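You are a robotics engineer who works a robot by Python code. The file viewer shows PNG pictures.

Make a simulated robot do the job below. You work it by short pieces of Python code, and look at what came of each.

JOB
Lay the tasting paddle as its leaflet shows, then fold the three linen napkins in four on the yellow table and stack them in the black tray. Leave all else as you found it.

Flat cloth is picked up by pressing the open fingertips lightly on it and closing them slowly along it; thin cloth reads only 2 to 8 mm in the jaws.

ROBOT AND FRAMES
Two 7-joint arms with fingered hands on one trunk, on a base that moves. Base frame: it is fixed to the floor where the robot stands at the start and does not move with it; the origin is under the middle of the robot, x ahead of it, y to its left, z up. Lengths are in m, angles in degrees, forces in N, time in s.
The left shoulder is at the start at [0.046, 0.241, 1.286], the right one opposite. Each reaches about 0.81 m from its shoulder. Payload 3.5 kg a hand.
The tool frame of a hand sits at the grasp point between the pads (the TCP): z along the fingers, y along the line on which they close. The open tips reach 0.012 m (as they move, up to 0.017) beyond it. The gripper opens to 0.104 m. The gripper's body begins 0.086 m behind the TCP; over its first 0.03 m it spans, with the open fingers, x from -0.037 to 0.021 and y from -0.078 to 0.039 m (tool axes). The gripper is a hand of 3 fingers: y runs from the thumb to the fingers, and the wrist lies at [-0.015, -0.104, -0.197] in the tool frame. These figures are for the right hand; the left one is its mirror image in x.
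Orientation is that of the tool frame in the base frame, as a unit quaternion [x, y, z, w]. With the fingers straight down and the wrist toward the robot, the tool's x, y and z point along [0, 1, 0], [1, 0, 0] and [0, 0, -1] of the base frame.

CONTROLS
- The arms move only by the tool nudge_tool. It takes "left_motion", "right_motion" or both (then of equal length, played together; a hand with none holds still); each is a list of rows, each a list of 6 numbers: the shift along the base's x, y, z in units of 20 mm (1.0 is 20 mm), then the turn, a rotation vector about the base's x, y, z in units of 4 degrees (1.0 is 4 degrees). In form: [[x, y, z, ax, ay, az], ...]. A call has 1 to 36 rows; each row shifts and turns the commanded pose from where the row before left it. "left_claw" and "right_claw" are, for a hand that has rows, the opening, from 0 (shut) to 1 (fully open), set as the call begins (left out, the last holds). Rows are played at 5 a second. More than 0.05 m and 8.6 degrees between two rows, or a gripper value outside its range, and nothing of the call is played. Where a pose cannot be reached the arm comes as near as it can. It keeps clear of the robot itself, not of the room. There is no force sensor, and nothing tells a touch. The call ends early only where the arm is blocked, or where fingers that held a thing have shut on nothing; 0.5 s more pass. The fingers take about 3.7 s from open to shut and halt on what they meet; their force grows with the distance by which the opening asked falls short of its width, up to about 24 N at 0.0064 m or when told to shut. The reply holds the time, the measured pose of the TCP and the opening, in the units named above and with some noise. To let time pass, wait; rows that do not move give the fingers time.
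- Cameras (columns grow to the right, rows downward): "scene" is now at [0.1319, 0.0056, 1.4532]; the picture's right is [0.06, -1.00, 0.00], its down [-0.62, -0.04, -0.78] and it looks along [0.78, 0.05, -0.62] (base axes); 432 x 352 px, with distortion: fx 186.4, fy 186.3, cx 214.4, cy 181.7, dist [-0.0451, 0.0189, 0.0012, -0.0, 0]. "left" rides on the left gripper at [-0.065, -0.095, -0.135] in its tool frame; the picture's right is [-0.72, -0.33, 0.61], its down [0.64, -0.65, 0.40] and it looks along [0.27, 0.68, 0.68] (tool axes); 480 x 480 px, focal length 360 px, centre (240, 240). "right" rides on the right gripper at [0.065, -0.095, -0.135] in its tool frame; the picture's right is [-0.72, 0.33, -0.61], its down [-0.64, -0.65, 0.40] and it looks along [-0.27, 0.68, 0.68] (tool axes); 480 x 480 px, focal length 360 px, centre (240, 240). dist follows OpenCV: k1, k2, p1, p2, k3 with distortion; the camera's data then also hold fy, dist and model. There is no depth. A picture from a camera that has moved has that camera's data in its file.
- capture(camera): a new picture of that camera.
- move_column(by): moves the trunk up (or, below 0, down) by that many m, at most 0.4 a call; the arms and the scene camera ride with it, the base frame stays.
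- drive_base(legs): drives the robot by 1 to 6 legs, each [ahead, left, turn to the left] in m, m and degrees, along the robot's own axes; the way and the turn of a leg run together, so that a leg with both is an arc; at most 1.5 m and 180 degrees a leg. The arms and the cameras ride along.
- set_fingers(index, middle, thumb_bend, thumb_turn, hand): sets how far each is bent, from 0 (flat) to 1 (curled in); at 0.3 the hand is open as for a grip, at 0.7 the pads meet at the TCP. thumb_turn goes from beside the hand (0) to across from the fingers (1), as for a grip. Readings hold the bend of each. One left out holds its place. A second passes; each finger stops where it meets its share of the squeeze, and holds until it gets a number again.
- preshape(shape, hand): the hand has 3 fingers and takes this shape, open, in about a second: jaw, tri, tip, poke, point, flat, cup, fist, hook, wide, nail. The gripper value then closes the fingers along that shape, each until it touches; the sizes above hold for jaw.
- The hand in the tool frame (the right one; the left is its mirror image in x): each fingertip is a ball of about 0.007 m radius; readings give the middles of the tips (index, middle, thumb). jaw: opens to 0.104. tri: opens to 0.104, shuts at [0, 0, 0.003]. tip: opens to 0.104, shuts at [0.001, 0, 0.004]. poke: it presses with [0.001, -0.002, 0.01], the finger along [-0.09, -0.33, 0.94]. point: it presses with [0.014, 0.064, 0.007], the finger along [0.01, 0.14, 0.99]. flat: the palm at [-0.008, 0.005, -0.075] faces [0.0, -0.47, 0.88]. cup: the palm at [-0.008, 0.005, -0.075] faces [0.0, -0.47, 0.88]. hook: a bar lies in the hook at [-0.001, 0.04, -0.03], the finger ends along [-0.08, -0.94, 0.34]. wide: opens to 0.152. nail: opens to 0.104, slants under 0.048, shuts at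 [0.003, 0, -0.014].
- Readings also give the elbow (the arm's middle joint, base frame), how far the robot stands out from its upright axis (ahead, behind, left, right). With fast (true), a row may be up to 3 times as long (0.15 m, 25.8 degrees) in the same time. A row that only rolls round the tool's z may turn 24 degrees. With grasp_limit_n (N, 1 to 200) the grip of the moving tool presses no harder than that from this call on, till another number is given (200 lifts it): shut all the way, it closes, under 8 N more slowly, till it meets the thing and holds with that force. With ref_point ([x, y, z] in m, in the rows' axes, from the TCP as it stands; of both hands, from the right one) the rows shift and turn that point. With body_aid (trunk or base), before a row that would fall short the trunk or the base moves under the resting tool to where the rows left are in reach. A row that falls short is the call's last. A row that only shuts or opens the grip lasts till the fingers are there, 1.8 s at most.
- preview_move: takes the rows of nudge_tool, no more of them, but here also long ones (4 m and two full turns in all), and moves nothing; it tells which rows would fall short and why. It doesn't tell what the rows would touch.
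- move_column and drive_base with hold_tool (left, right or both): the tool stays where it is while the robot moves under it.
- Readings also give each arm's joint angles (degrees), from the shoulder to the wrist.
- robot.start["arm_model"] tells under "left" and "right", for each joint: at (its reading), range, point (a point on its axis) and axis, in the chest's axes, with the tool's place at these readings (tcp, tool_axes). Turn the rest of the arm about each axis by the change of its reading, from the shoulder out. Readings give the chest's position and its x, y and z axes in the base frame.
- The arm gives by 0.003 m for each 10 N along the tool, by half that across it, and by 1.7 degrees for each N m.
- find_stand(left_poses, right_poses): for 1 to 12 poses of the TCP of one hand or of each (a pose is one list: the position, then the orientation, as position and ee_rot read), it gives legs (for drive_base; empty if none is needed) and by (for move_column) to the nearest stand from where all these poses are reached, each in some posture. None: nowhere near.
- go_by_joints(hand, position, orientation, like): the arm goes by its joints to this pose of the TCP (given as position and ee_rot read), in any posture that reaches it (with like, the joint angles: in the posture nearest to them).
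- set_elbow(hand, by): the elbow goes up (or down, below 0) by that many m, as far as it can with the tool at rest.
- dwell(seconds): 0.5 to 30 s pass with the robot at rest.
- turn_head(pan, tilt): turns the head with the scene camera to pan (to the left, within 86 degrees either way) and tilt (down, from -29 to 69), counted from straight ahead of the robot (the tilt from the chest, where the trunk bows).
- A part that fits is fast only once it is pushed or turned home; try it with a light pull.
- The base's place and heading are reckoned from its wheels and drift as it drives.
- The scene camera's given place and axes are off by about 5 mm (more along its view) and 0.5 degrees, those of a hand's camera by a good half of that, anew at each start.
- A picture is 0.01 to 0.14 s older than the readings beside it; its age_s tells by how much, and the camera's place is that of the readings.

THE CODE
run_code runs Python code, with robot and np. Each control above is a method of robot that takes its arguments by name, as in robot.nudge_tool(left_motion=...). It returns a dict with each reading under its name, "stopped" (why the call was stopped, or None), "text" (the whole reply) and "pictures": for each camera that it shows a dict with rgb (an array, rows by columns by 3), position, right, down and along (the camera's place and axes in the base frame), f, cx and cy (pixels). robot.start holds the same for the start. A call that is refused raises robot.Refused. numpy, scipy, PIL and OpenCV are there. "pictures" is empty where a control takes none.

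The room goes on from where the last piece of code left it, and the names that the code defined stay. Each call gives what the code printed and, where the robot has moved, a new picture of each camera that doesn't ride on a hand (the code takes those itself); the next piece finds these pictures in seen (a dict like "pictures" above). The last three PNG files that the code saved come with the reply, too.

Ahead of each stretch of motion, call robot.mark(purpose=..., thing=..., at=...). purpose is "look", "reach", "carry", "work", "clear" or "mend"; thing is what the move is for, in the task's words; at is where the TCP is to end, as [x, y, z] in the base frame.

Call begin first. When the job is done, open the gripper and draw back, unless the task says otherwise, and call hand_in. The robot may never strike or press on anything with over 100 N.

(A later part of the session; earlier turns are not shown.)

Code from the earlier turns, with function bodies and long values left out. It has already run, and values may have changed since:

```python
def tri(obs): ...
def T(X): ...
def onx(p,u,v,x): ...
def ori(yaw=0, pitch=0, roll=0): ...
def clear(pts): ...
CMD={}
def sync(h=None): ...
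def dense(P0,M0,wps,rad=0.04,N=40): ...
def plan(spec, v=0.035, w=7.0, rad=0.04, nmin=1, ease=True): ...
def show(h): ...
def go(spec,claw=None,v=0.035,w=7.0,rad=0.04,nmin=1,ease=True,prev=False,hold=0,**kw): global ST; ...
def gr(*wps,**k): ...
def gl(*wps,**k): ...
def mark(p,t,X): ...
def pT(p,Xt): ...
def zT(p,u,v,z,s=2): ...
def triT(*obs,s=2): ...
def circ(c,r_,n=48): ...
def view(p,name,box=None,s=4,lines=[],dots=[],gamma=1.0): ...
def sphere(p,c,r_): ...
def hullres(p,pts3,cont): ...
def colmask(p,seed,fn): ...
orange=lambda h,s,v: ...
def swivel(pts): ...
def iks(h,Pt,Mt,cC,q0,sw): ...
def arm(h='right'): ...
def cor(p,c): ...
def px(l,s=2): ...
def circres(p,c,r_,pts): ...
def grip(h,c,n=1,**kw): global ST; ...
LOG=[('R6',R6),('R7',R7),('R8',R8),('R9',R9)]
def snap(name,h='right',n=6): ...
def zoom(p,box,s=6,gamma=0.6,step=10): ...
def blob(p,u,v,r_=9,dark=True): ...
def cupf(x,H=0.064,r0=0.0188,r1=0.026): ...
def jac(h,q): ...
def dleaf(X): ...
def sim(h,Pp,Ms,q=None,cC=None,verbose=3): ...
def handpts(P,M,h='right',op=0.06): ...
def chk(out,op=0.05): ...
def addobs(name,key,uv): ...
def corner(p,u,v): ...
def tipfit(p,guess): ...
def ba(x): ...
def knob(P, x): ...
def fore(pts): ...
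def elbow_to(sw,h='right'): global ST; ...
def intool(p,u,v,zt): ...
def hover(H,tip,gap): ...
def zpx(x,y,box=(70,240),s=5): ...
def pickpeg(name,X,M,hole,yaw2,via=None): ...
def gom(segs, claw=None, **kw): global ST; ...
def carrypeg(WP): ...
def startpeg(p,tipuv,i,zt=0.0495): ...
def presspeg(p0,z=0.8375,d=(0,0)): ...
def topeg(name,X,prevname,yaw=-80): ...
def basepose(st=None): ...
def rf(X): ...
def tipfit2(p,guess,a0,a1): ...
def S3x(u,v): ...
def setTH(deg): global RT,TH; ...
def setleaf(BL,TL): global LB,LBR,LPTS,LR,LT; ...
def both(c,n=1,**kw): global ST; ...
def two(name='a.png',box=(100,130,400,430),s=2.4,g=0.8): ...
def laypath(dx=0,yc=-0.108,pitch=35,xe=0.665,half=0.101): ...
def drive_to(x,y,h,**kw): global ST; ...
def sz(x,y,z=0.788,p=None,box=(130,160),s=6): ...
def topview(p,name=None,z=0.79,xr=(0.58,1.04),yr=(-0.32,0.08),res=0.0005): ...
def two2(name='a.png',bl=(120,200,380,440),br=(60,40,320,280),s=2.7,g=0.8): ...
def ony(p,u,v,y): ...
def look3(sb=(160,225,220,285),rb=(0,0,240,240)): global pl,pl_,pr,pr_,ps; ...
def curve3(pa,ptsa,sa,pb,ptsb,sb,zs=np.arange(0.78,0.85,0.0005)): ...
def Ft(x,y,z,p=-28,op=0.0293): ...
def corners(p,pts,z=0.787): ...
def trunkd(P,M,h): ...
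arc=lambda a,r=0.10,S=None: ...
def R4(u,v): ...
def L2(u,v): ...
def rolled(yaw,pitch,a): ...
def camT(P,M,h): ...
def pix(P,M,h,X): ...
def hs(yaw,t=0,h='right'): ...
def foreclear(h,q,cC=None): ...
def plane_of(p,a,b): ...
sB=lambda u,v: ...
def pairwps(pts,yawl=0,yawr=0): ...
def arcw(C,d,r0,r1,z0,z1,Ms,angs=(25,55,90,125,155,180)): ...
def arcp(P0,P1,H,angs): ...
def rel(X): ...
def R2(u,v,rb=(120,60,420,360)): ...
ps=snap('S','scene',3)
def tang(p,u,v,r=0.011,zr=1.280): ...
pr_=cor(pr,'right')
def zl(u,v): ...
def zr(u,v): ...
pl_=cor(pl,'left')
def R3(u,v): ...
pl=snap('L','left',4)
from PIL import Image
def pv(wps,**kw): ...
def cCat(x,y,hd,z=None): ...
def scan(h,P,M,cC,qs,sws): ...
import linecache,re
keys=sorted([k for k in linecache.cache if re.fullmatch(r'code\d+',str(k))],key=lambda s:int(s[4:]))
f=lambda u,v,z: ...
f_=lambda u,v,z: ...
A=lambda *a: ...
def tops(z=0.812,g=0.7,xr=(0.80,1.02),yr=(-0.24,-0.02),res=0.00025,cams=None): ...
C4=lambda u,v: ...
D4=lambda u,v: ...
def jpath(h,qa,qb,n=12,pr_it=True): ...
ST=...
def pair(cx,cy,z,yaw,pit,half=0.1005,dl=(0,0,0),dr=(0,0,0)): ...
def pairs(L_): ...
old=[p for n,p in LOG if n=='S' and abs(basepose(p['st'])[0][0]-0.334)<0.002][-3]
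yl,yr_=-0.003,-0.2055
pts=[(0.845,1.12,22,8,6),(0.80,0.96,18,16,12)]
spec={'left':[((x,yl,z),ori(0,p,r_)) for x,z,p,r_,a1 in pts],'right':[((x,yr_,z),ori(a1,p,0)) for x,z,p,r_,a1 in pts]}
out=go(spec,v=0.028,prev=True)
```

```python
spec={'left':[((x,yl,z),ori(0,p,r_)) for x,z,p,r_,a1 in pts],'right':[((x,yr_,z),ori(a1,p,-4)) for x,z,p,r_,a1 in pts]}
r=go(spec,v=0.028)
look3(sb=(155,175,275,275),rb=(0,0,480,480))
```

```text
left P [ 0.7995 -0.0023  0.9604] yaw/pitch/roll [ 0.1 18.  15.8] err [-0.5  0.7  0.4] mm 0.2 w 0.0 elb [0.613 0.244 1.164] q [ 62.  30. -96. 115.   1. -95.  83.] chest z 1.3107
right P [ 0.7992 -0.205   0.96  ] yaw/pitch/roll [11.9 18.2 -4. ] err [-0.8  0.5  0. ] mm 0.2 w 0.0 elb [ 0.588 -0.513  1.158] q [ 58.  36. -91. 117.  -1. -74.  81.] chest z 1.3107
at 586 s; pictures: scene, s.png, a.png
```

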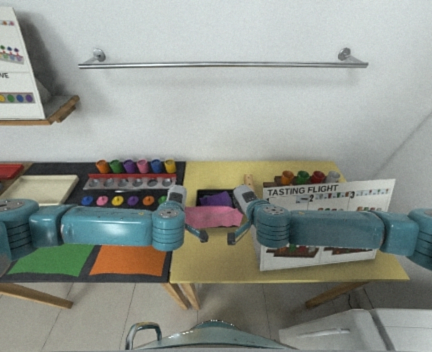

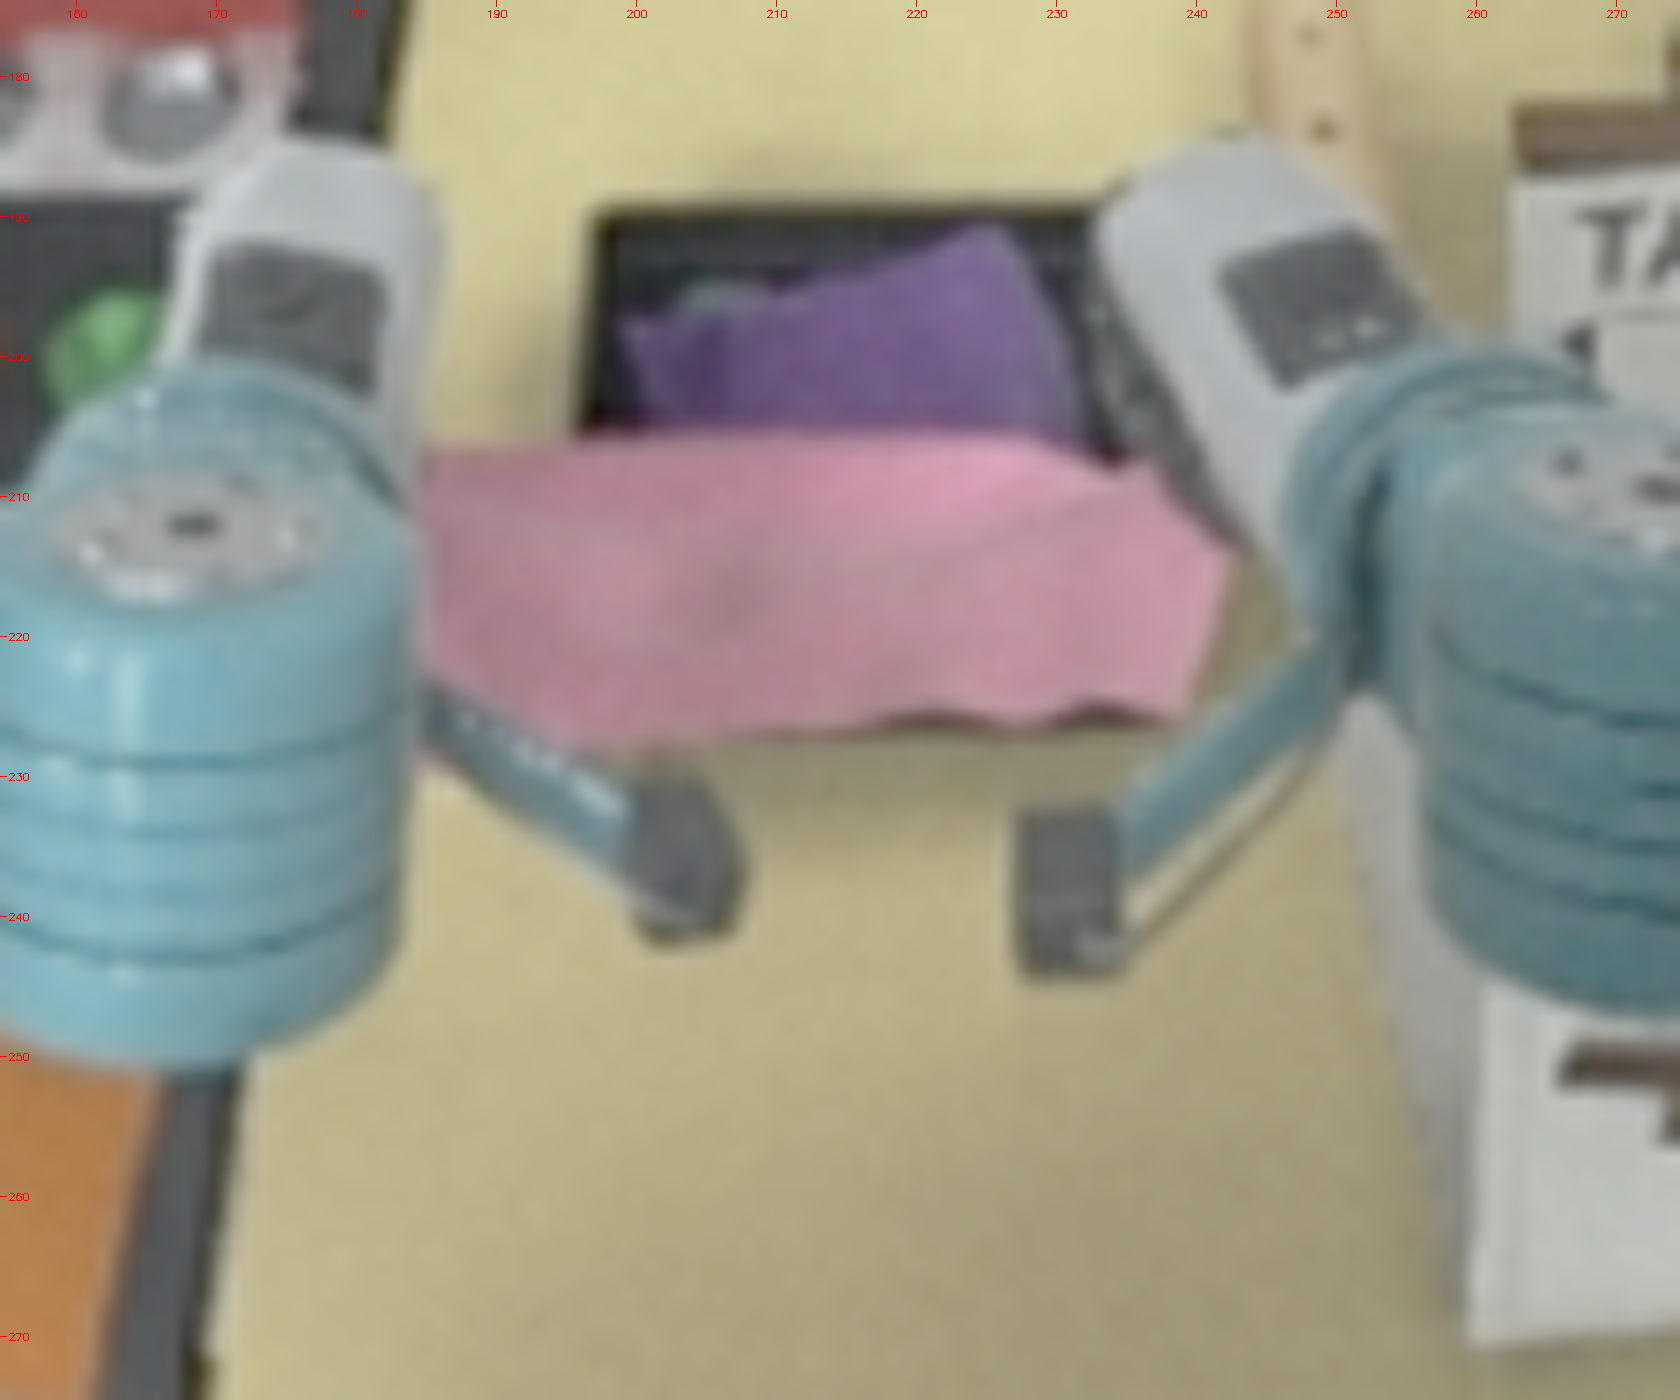

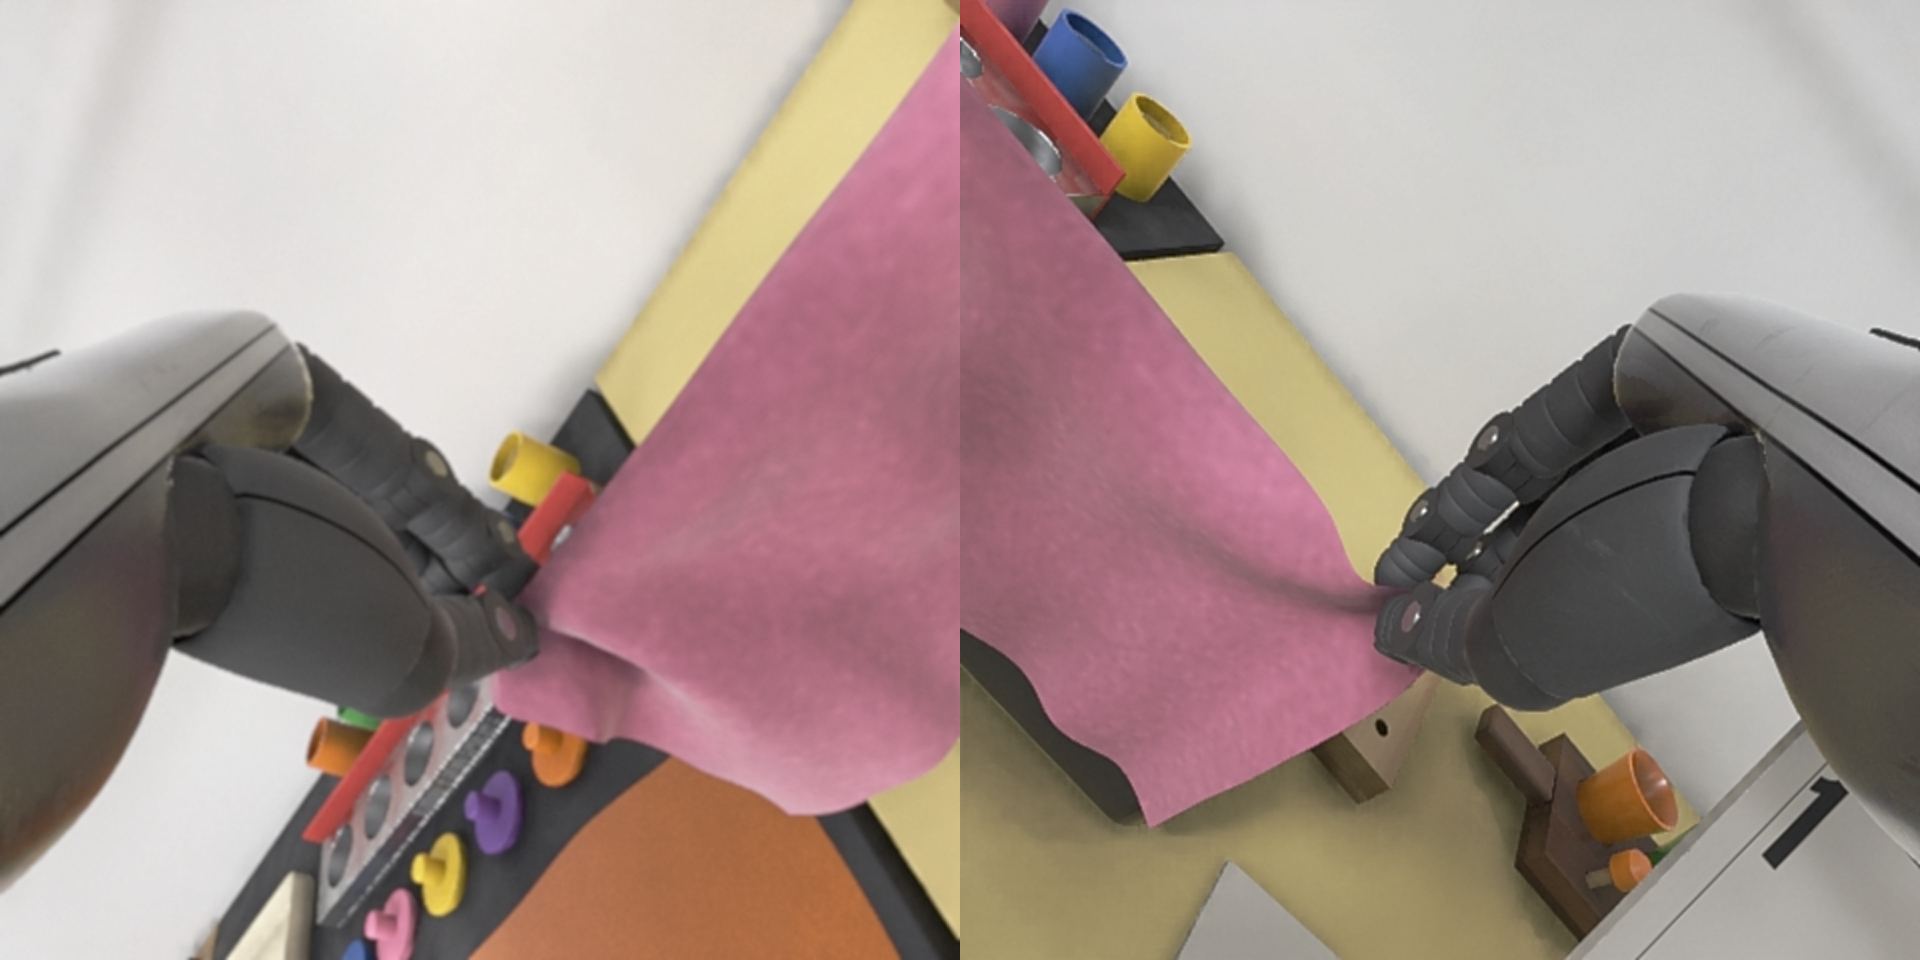

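```python
X,e=tri([(ps,238.3,226),(pr_,*L2(1150-960,827))]); print('FR',T(X).round(3),e)
X,e=tri([(ps,186,230.5),(pl_,*L2(925,775))]); print('bulge',T(X).round(3),e)
for x in (0.78,0.79,0.80,0.81,0.82): print(x,'FL',onx(pl_,*L2(795,813),x).round(3),'mid',onx(ps,210,227.5,x).round(3), 'bulge',onx(pl_,*L2(925,775),x).round(3))
Image.fromarray(view(pl,None,(230,280,480,440),6,gamma=1.3)).save('a.png')
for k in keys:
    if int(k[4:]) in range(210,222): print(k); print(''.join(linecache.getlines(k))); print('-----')
```

```text
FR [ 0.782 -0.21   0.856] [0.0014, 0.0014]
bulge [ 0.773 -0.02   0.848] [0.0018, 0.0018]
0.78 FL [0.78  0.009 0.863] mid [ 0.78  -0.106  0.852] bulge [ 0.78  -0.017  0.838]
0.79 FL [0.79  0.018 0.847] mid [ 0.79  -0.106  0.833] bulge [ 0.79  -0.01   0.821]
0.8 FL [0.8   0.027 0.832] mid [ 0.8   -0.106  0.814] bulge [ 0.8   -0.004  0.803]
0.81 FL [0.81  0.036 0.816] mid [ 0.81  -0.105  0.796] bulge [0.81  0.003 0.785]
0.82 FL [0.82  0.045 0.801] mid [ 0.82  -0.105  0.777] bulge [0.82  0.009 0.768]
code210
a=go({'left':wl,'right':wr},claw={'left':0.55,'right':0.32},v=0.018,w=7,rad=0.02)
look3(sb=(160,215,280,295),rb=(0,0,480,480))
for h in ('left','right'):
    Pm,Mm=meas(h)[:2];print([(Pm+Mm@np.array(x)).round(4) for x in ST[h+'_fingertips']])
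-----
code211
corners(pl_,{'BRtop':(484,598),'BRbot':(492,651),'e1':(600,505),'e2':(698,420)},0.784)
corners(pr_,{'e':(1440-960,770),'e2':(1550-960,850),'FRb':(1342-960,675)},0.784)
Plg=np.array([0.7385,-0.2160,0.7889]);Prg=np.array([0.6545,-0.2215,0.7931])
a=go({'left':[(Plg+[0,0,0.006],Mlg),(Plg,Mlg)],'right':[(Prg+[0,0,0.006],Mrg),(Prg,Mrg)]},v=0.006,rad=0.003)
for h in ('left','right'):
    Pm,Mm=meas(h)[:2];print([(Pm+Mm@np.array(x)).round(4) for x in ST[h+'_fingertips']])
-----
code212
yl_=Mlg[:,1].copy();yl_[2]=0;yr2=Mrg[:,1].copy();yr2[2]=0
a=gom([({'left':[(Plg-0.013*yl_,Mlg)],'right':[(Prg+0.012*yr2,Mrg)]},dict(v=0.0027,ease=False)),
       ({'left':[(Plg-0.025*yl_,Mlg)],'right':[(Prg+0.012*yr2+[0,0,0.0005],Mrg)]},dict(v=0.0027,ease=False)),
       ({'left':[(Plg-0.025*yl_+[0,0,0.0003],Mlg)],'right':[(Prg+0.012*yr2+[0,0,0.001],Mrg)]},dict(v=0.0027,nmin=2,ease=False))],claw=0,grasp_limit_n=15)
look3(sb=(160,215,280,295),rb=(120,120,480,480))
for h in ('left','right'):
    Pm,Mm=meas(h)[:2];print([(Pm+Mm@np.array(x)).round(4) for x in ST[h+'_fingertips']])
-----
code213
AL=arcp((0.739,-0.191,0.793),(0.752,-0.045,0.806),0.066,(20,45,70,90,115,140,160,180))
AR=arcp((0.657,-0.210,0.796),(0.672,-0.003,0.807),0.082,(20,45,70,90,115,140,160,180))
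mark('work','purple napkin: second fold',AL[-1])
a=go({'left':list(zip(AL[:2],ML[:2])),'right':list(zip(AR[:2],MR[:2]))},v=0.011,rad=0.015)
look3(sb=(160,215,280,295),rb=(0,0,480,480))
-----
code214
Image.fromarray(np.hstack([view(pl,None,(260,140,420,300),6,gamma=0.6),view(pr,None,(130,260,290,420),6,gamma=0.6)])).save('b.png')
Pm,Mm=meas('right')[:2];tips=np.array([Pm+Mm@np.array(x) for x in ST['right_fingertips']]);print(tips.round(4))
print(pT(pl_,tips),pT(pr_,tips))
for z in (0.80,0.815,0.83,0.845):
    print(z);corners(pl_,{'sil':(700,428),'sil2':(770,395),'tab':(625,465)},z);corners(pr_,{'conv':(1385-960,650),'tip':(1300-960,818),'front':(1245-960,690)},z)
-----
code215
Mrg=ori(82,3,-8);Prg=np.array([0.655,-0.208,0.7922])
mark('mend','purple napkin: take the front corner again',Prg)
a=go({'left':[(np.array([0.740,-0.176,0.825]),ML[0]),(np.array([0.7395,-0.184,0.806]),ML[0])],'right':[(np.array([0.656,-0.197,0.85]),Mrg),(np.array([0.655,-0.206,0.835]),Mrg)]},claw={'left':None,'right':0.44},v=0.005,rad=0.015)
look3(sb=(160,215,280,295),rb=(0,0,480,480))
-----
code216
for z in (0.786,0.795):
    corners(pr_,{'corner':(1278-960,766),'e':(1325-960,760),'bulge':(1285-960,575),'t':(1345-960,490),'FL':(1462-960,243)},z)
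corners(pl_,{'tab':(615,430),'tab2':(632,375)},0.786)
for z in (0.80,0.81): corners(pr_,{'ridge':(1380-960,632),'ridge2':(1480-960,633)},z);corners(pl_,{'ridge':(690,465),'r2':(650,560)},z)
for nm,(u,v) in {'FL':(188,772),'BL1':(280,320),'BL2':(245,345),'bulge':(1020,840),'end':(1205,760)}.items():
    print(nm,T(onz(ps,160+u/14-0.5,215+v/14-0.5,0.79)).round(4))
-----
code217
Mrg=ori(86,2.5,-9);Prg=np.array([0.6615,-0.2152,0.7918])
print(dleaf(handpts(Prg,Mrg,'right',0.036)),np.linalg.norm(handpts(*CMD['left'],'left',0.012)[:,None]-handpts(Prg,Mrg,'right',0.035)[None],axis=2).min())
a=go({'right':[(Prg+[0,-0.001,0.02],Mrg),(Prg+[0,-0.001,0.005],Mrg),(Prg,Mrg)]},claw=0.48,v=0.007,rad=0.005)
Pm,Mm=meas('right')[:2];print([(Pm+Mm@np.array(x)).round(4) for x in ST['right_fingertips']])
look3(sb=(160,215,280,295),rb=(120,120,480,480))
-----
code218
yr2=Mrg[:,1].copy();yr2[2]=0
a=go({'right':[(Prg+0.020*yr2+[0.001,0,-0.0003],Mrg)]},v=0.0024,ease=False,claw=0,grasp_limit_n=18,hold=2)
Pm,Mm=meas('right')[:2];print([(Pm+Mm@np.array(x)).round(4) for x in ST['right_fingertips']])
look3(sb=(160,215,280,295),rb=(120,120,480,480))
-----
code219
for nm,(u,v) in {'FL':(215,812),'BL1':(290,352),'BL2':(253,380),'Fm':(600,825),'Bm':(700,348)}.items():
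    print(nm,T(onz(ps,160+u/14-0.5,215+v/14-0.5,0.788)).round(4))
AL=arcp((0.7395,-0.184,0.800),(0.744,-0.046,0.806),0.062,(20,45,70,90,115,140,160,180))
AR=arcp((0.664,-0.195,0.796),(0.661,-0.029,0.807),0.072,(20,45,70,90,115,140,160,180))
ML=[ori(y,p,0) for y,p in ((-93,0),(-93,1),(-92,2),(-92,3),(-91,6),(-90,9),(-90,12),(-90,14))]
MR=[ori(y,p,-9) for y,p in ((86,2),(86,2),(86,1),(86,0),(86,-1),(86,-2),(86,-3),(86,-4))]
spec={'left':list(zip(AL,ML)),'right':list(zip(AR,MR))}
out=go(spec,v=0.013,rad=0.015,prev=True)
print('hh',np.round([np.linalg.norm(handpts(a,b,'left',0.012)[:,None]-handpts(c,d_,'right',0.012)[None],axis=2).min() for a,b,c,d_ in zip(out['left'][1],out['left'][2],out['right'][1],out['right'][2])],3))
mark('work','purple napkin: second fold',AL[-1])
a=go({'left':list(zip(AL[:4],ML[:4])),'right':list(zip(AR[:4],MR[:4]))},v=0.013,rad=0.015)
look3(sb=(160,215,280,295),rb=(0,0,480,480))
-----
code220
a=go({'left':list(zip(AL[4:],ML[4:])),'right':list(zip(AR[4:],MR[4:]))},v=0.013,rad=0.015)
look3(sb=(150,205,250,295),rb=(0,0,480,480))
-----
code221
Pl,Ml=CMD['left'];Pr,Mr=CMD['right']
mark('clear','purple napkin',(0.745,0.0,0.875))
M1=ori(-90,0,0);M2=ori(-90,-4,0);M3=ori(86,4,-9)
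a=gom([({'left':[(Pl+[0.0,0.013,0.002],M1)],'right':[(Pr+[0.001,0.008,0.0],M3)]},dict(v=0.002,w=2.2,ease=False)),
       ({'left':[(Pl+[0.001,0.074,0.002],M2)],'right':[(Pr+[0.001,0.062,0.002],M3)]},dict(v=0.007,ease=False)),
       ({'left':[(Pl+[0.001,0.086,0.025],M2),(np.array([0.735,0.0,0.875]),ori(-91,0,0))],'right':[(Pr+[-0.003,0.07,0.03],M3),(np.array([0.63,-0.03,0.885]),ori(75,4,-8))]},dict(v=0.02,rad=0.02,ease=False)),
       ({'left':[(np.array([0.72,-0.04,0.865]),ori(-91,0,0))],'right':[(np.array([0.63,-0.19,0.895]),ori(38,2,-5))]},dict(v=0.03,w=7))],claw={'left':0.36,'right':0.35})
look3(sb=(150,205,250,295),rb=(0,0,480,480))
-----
at 586 s; pictures: a.png
```

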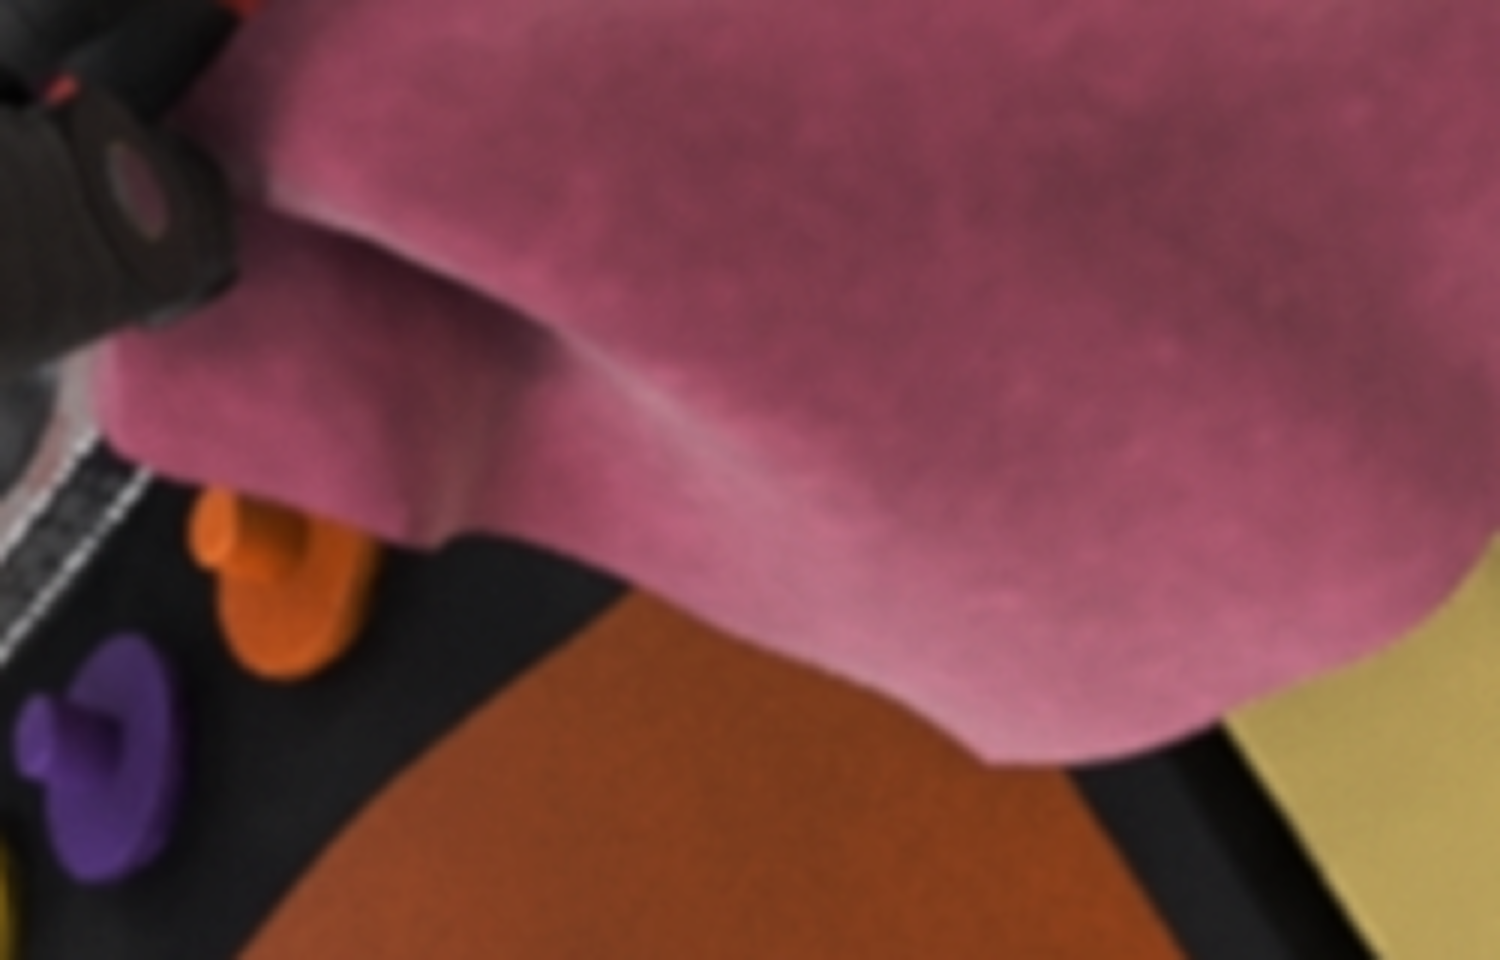

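```python
L=[(0.792,0.925,-6,15),(0.792,0.908,-8,14),(0.783,0.895,-8,14),(0.745,0.872,-8,12),(0.705,0.839,-7,9),(0.675,0.808,-6,6)]
Rr=[(0.795,0.922,14,-11),(0.795,0.903,14,-13),(0.784,0.888,14,-13),(0.744,0.866,13,-12),(0.702,0.836,11,-11),(0.672,0.808,9,-9)]
yl,yr_=-0.0025,-0.2045
spec={'left':[((x,yl,z),ori(y_,15,r_)) for x,z,y_,r_ in L],'right':[((x,yr_,z),ori(y_,15,r_)) for x,z,y_,r_ in Rr]}
out=go(spec,v=0.014,w=4,rad=0.02,prev=True)
print('leaf',np.round([dleaf(handpts(P,M,'right',0.012)) for P,M in zip(out['right'][1],out['right'][2])],3))
cams=np.round([np.linalg.norm(camT(a,b,'left')[0]-camT(c,d_,'right')[0]) for a,b,c,d_ in zip(out['left'][1],out['left'][2],out['right'][1],out['right'][2])],3);print('cams',cams)
print([trunkd(out[h][1][-1],out[h][2][-1],h) for h in out])
```

```text
17 every row is in reach
left fingertips at the last pose, as now bent (base frame): [[0.566, 0.377, 0.805], [0.554, 0.391, 0.809], [0.553, 0.38, 0.806]]
right fingertips at the last pose, as now bent (base frame): [[0.669, 0.222, 0.805], [0.68, 0.208, 0.809], [0.666, 0.209, 0.805]]
leaf [0.038 0.038 0.04  0.045 0.048 0.049 0.05  0.05  0.051 0.052 0.053 0.052 0.051 0.05  0.05  0.051 0.051 0.052]
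cams [0.073 0.073 0.074 0.075 0.077 0.078 0.078 0.079 0.08  0.08  0.08  0.08  0.08  0.08  0.08  0.08  0.08  0.08 ]
[(np.float64(0.193), np.float64(0.211), array([ 0.541, -0.065,  0.906])), (np.float64(0.173), np.float64(0.198), array([ 0.534, -0.145,  0.902]))]
at 586 s; pictures: scene
```

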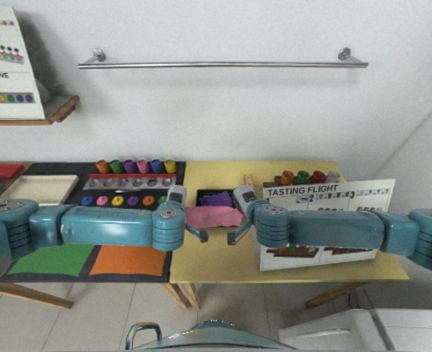

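```python
mark('work','pink napkin: first fold, laid on the yellow table',(0.675,yl,0.808))
r=go(spec,v=0.014,w=4,rad=0.02)
look3(sb=(155,205,275,295),rb=(0,0,480,480))
```

```text
left P [ 0.6744 -0.0017  0.8087] yaw/pitch/roll [-5.8 15.1  6.2] err [-0.6  0.8  0.7] mm 0.2 w 0.0 elb [0.537 0.263 1.095] q [  42.   33. -109.  109.  -24.  -82.  102.] chest z 1.3107
right P [ 0.6712 -0.2037  0.8087] yaw/pitch/roll [ 9. 15. -9.] err [-0.8  0.8  0.7] mm 0.0 w 0.0 elb [ 0.526 -0.478  1.074] q [  38.   28. -103.  106.  -25.  -82.   93.] chest z 1.3107
at 590 s; pictures: scene, s.png, a.png
```

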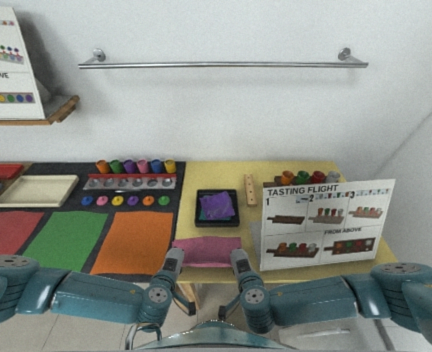

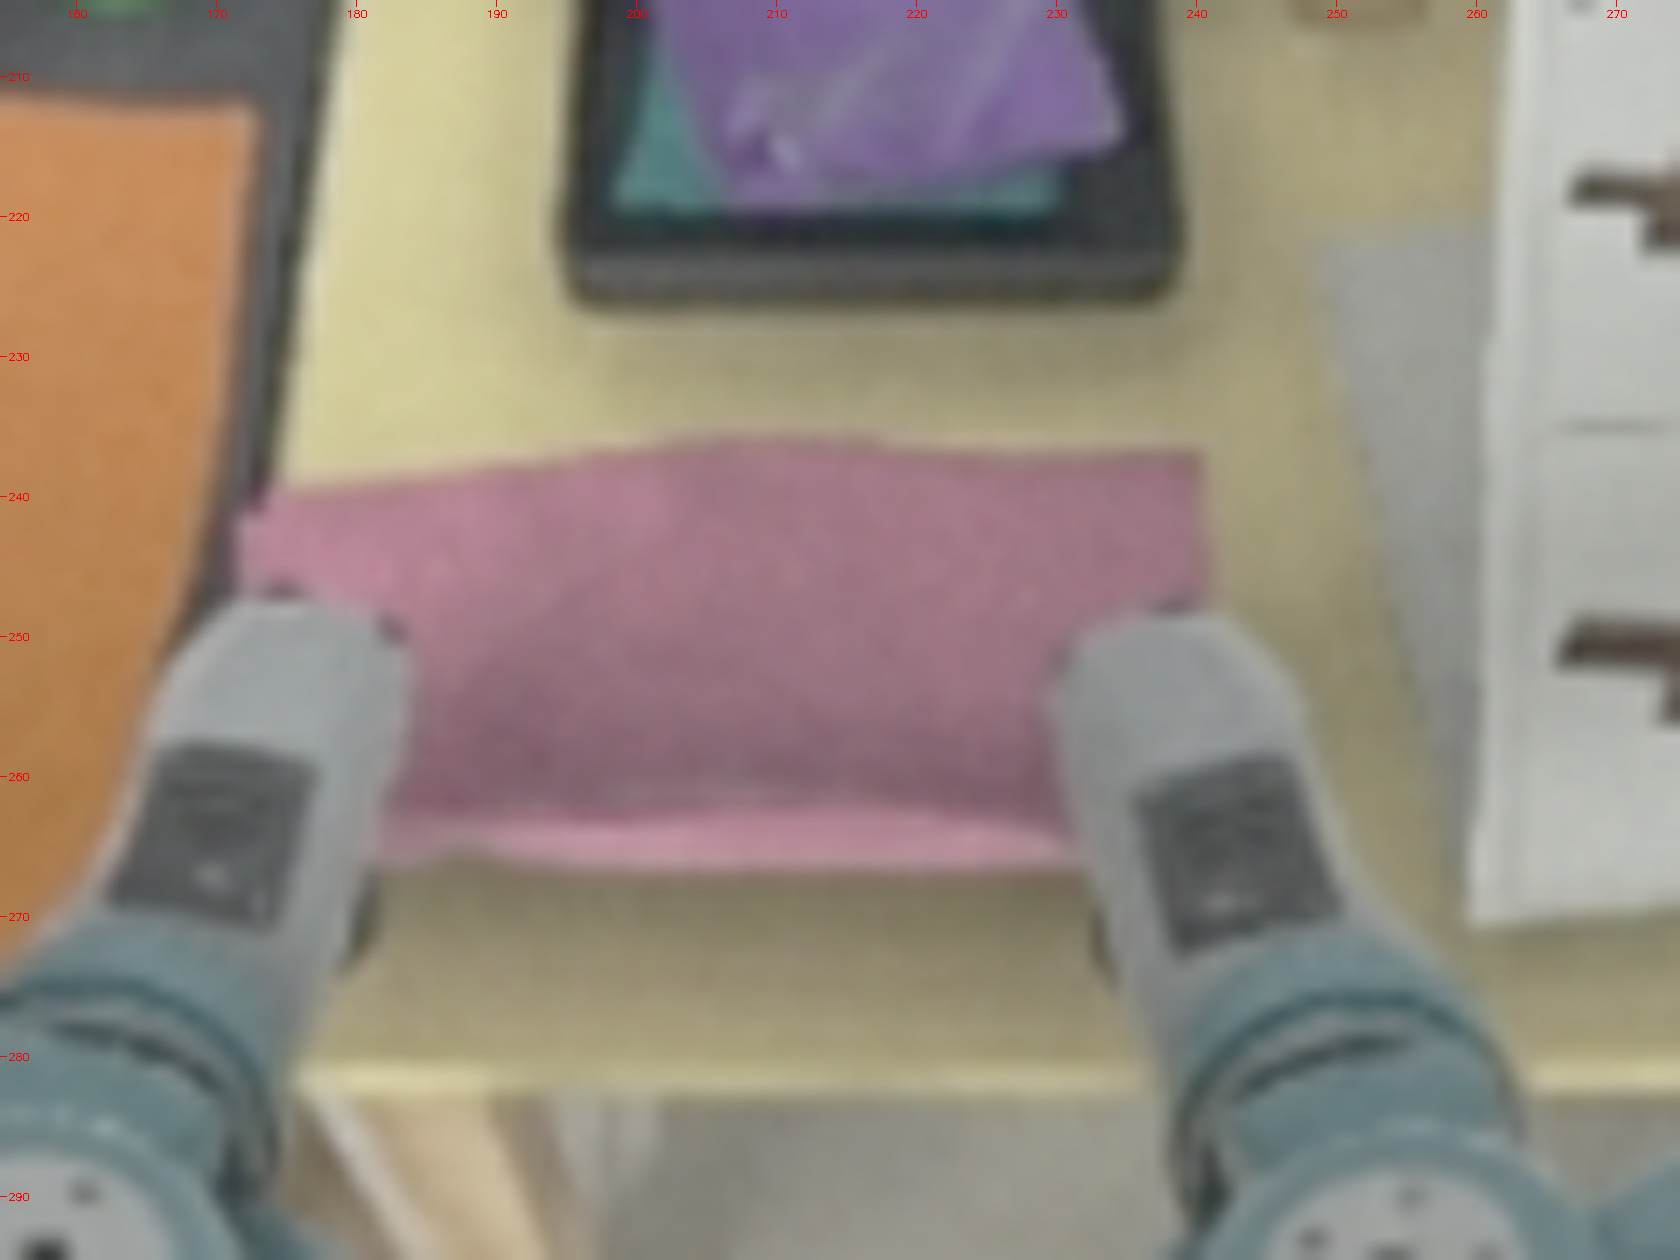

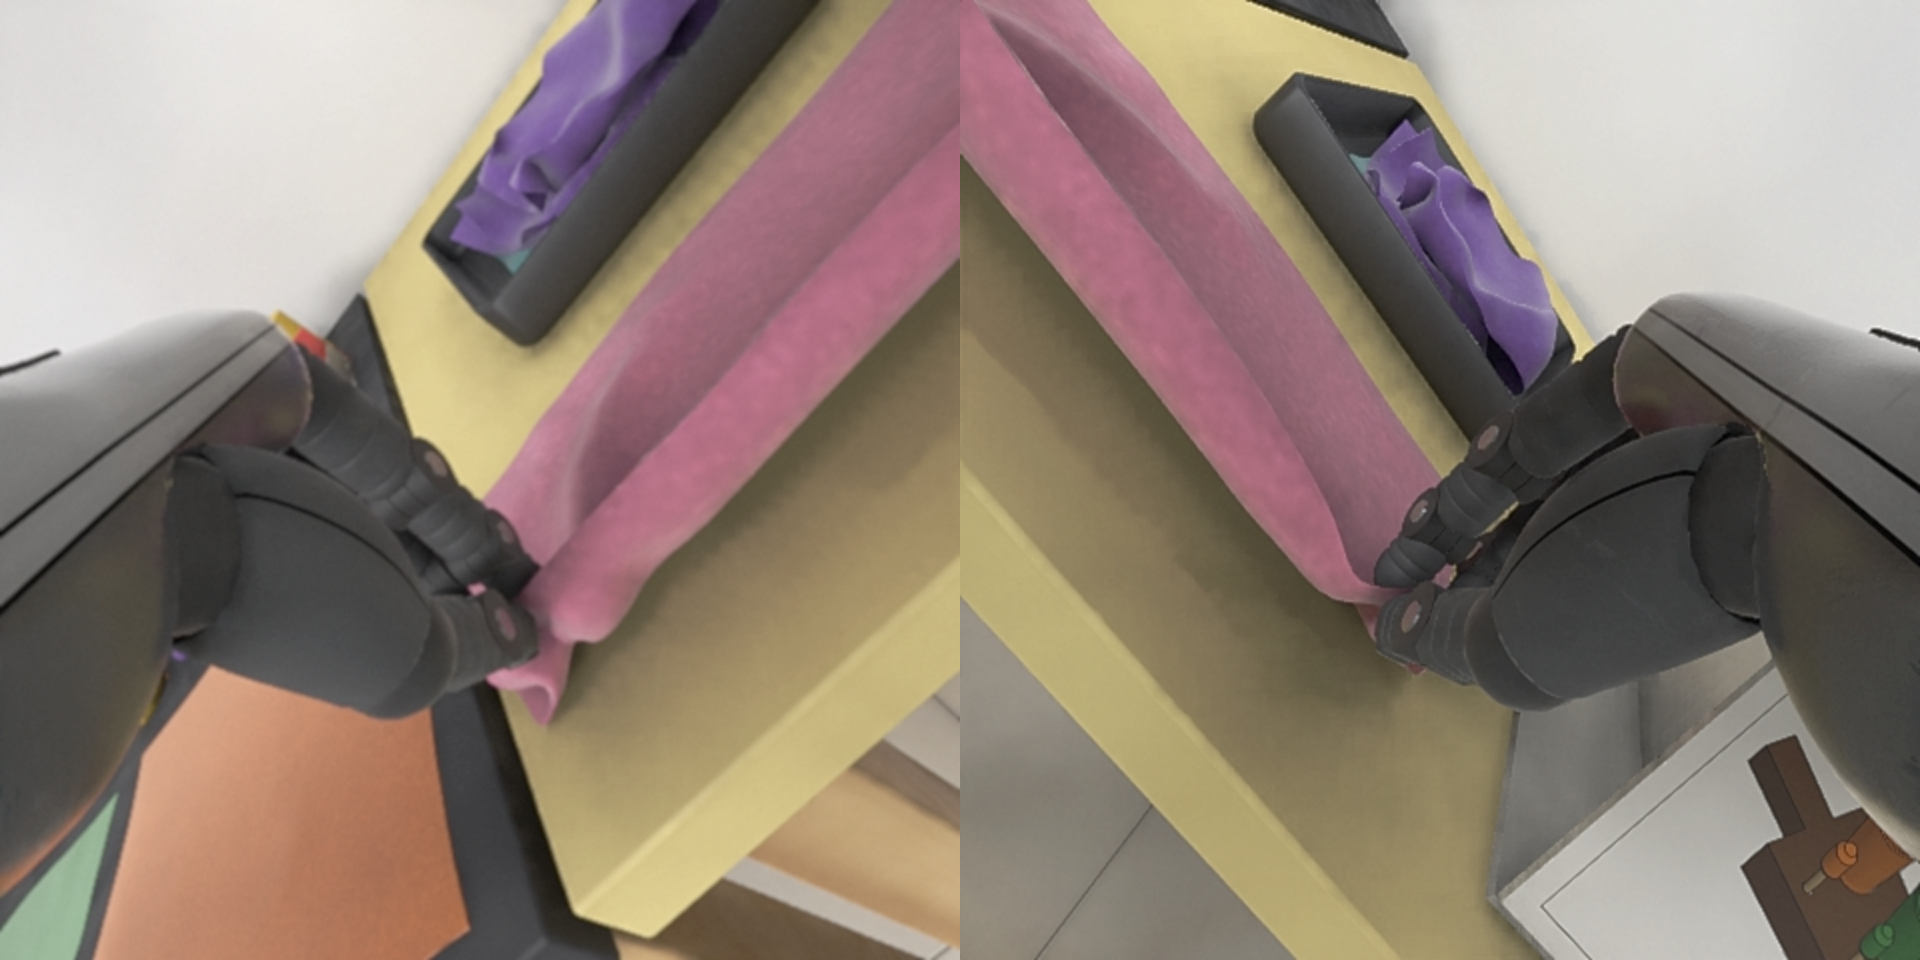

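```python
Pl,Ml=CMD['left'];Pr,Mr=CMD['right']
mark('clear','pink napkin',Pl+[-0.018,0,0.04])
a=gom([({'left':[(Pl+[-0.014,-0.002,0.001],Ml)],'right':[(Pr+[-0.014,-0.002,0.001],Mr)]},dict(v=0.0027,ease=False)),
       ({'left':[(Pl+[-0.021,-0.002,0.012],Ml),(Pl+[-0.012,-0.003,0.045],ori(-14,12,3))],'right':[(Pr+[-0.021,-0.002,0.012],Mr),(Pr+[-0.02,-0.002,0.045],ori(16,12,-9))]},dict(v=0.012,rad=0.01,ease=False))],claw=0.25)
mark('reach','pink napkin: right end, for the second fold',(0.75,-0.215,0.791))
spec={'left':[(np.array([0.70,-0.03,0.875]),ori(-40,6,0)),(np.array([0.755,-0.12,0.875]),ori(-85,2,0))],'right':[(np.array([0.648,-0.208,0.865]),ori(40,8,-9)),(np.array([0.655,-0.21,0.855]),ori(72,4,-8))]}
a=go(spec,claw={'left':0.5,'right':0.48},v=0.025,w=7.5,rad=0.03)
look3(sb=(155,205,275,295),rb=(0,0,480,480))
```

```text
left P [ 0.6621 -0.005   0.8538] yaw/pitch/roll [-13.9  11.9   3.1] err [-0.9  0.5  0.8] mm 0.2 w 0.0265 elb [0.544 0.296 1.126] q [  48.   41. -109.  122.  -19.  -77.   96.] chest z 1.3105
right P [ 0.651  -0.2061  0.8538] yaw/pitch/roll [16.  12.  -9.2] err [-1.   0.4  0.8] mm 0.2 w 0.0254 elb [ 0.537 -0.502  1.097] q [  42.   33. -105.  120.  -20.  -84.   86.] chest z 1.3105
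left P [ 0.7544 -0.1195  0.8759] yaw/pitch/roll [-85.2   2.2  -0. ] err [-0.6  0.5  0.9] mm 0.3 w 0.0505 elb [0.679 0.139 1.294] q [  95.    7. -146.   84.   31.   10.   59.] chest z 1.3105
right P [ 0.6547 -0.2097  0.8561] yaw/pitch/roll [71.8  4.2 -8.1] err [-0.3  0.3  1.1] mm 0.3 w 0.0481 elb [ 0.592 -0.545  1.208] q [  72.   42. -124.  117.    4.  -27.   52.] chest z 1.3105
at 595 s; pictures: scene, s.png, a.png
```

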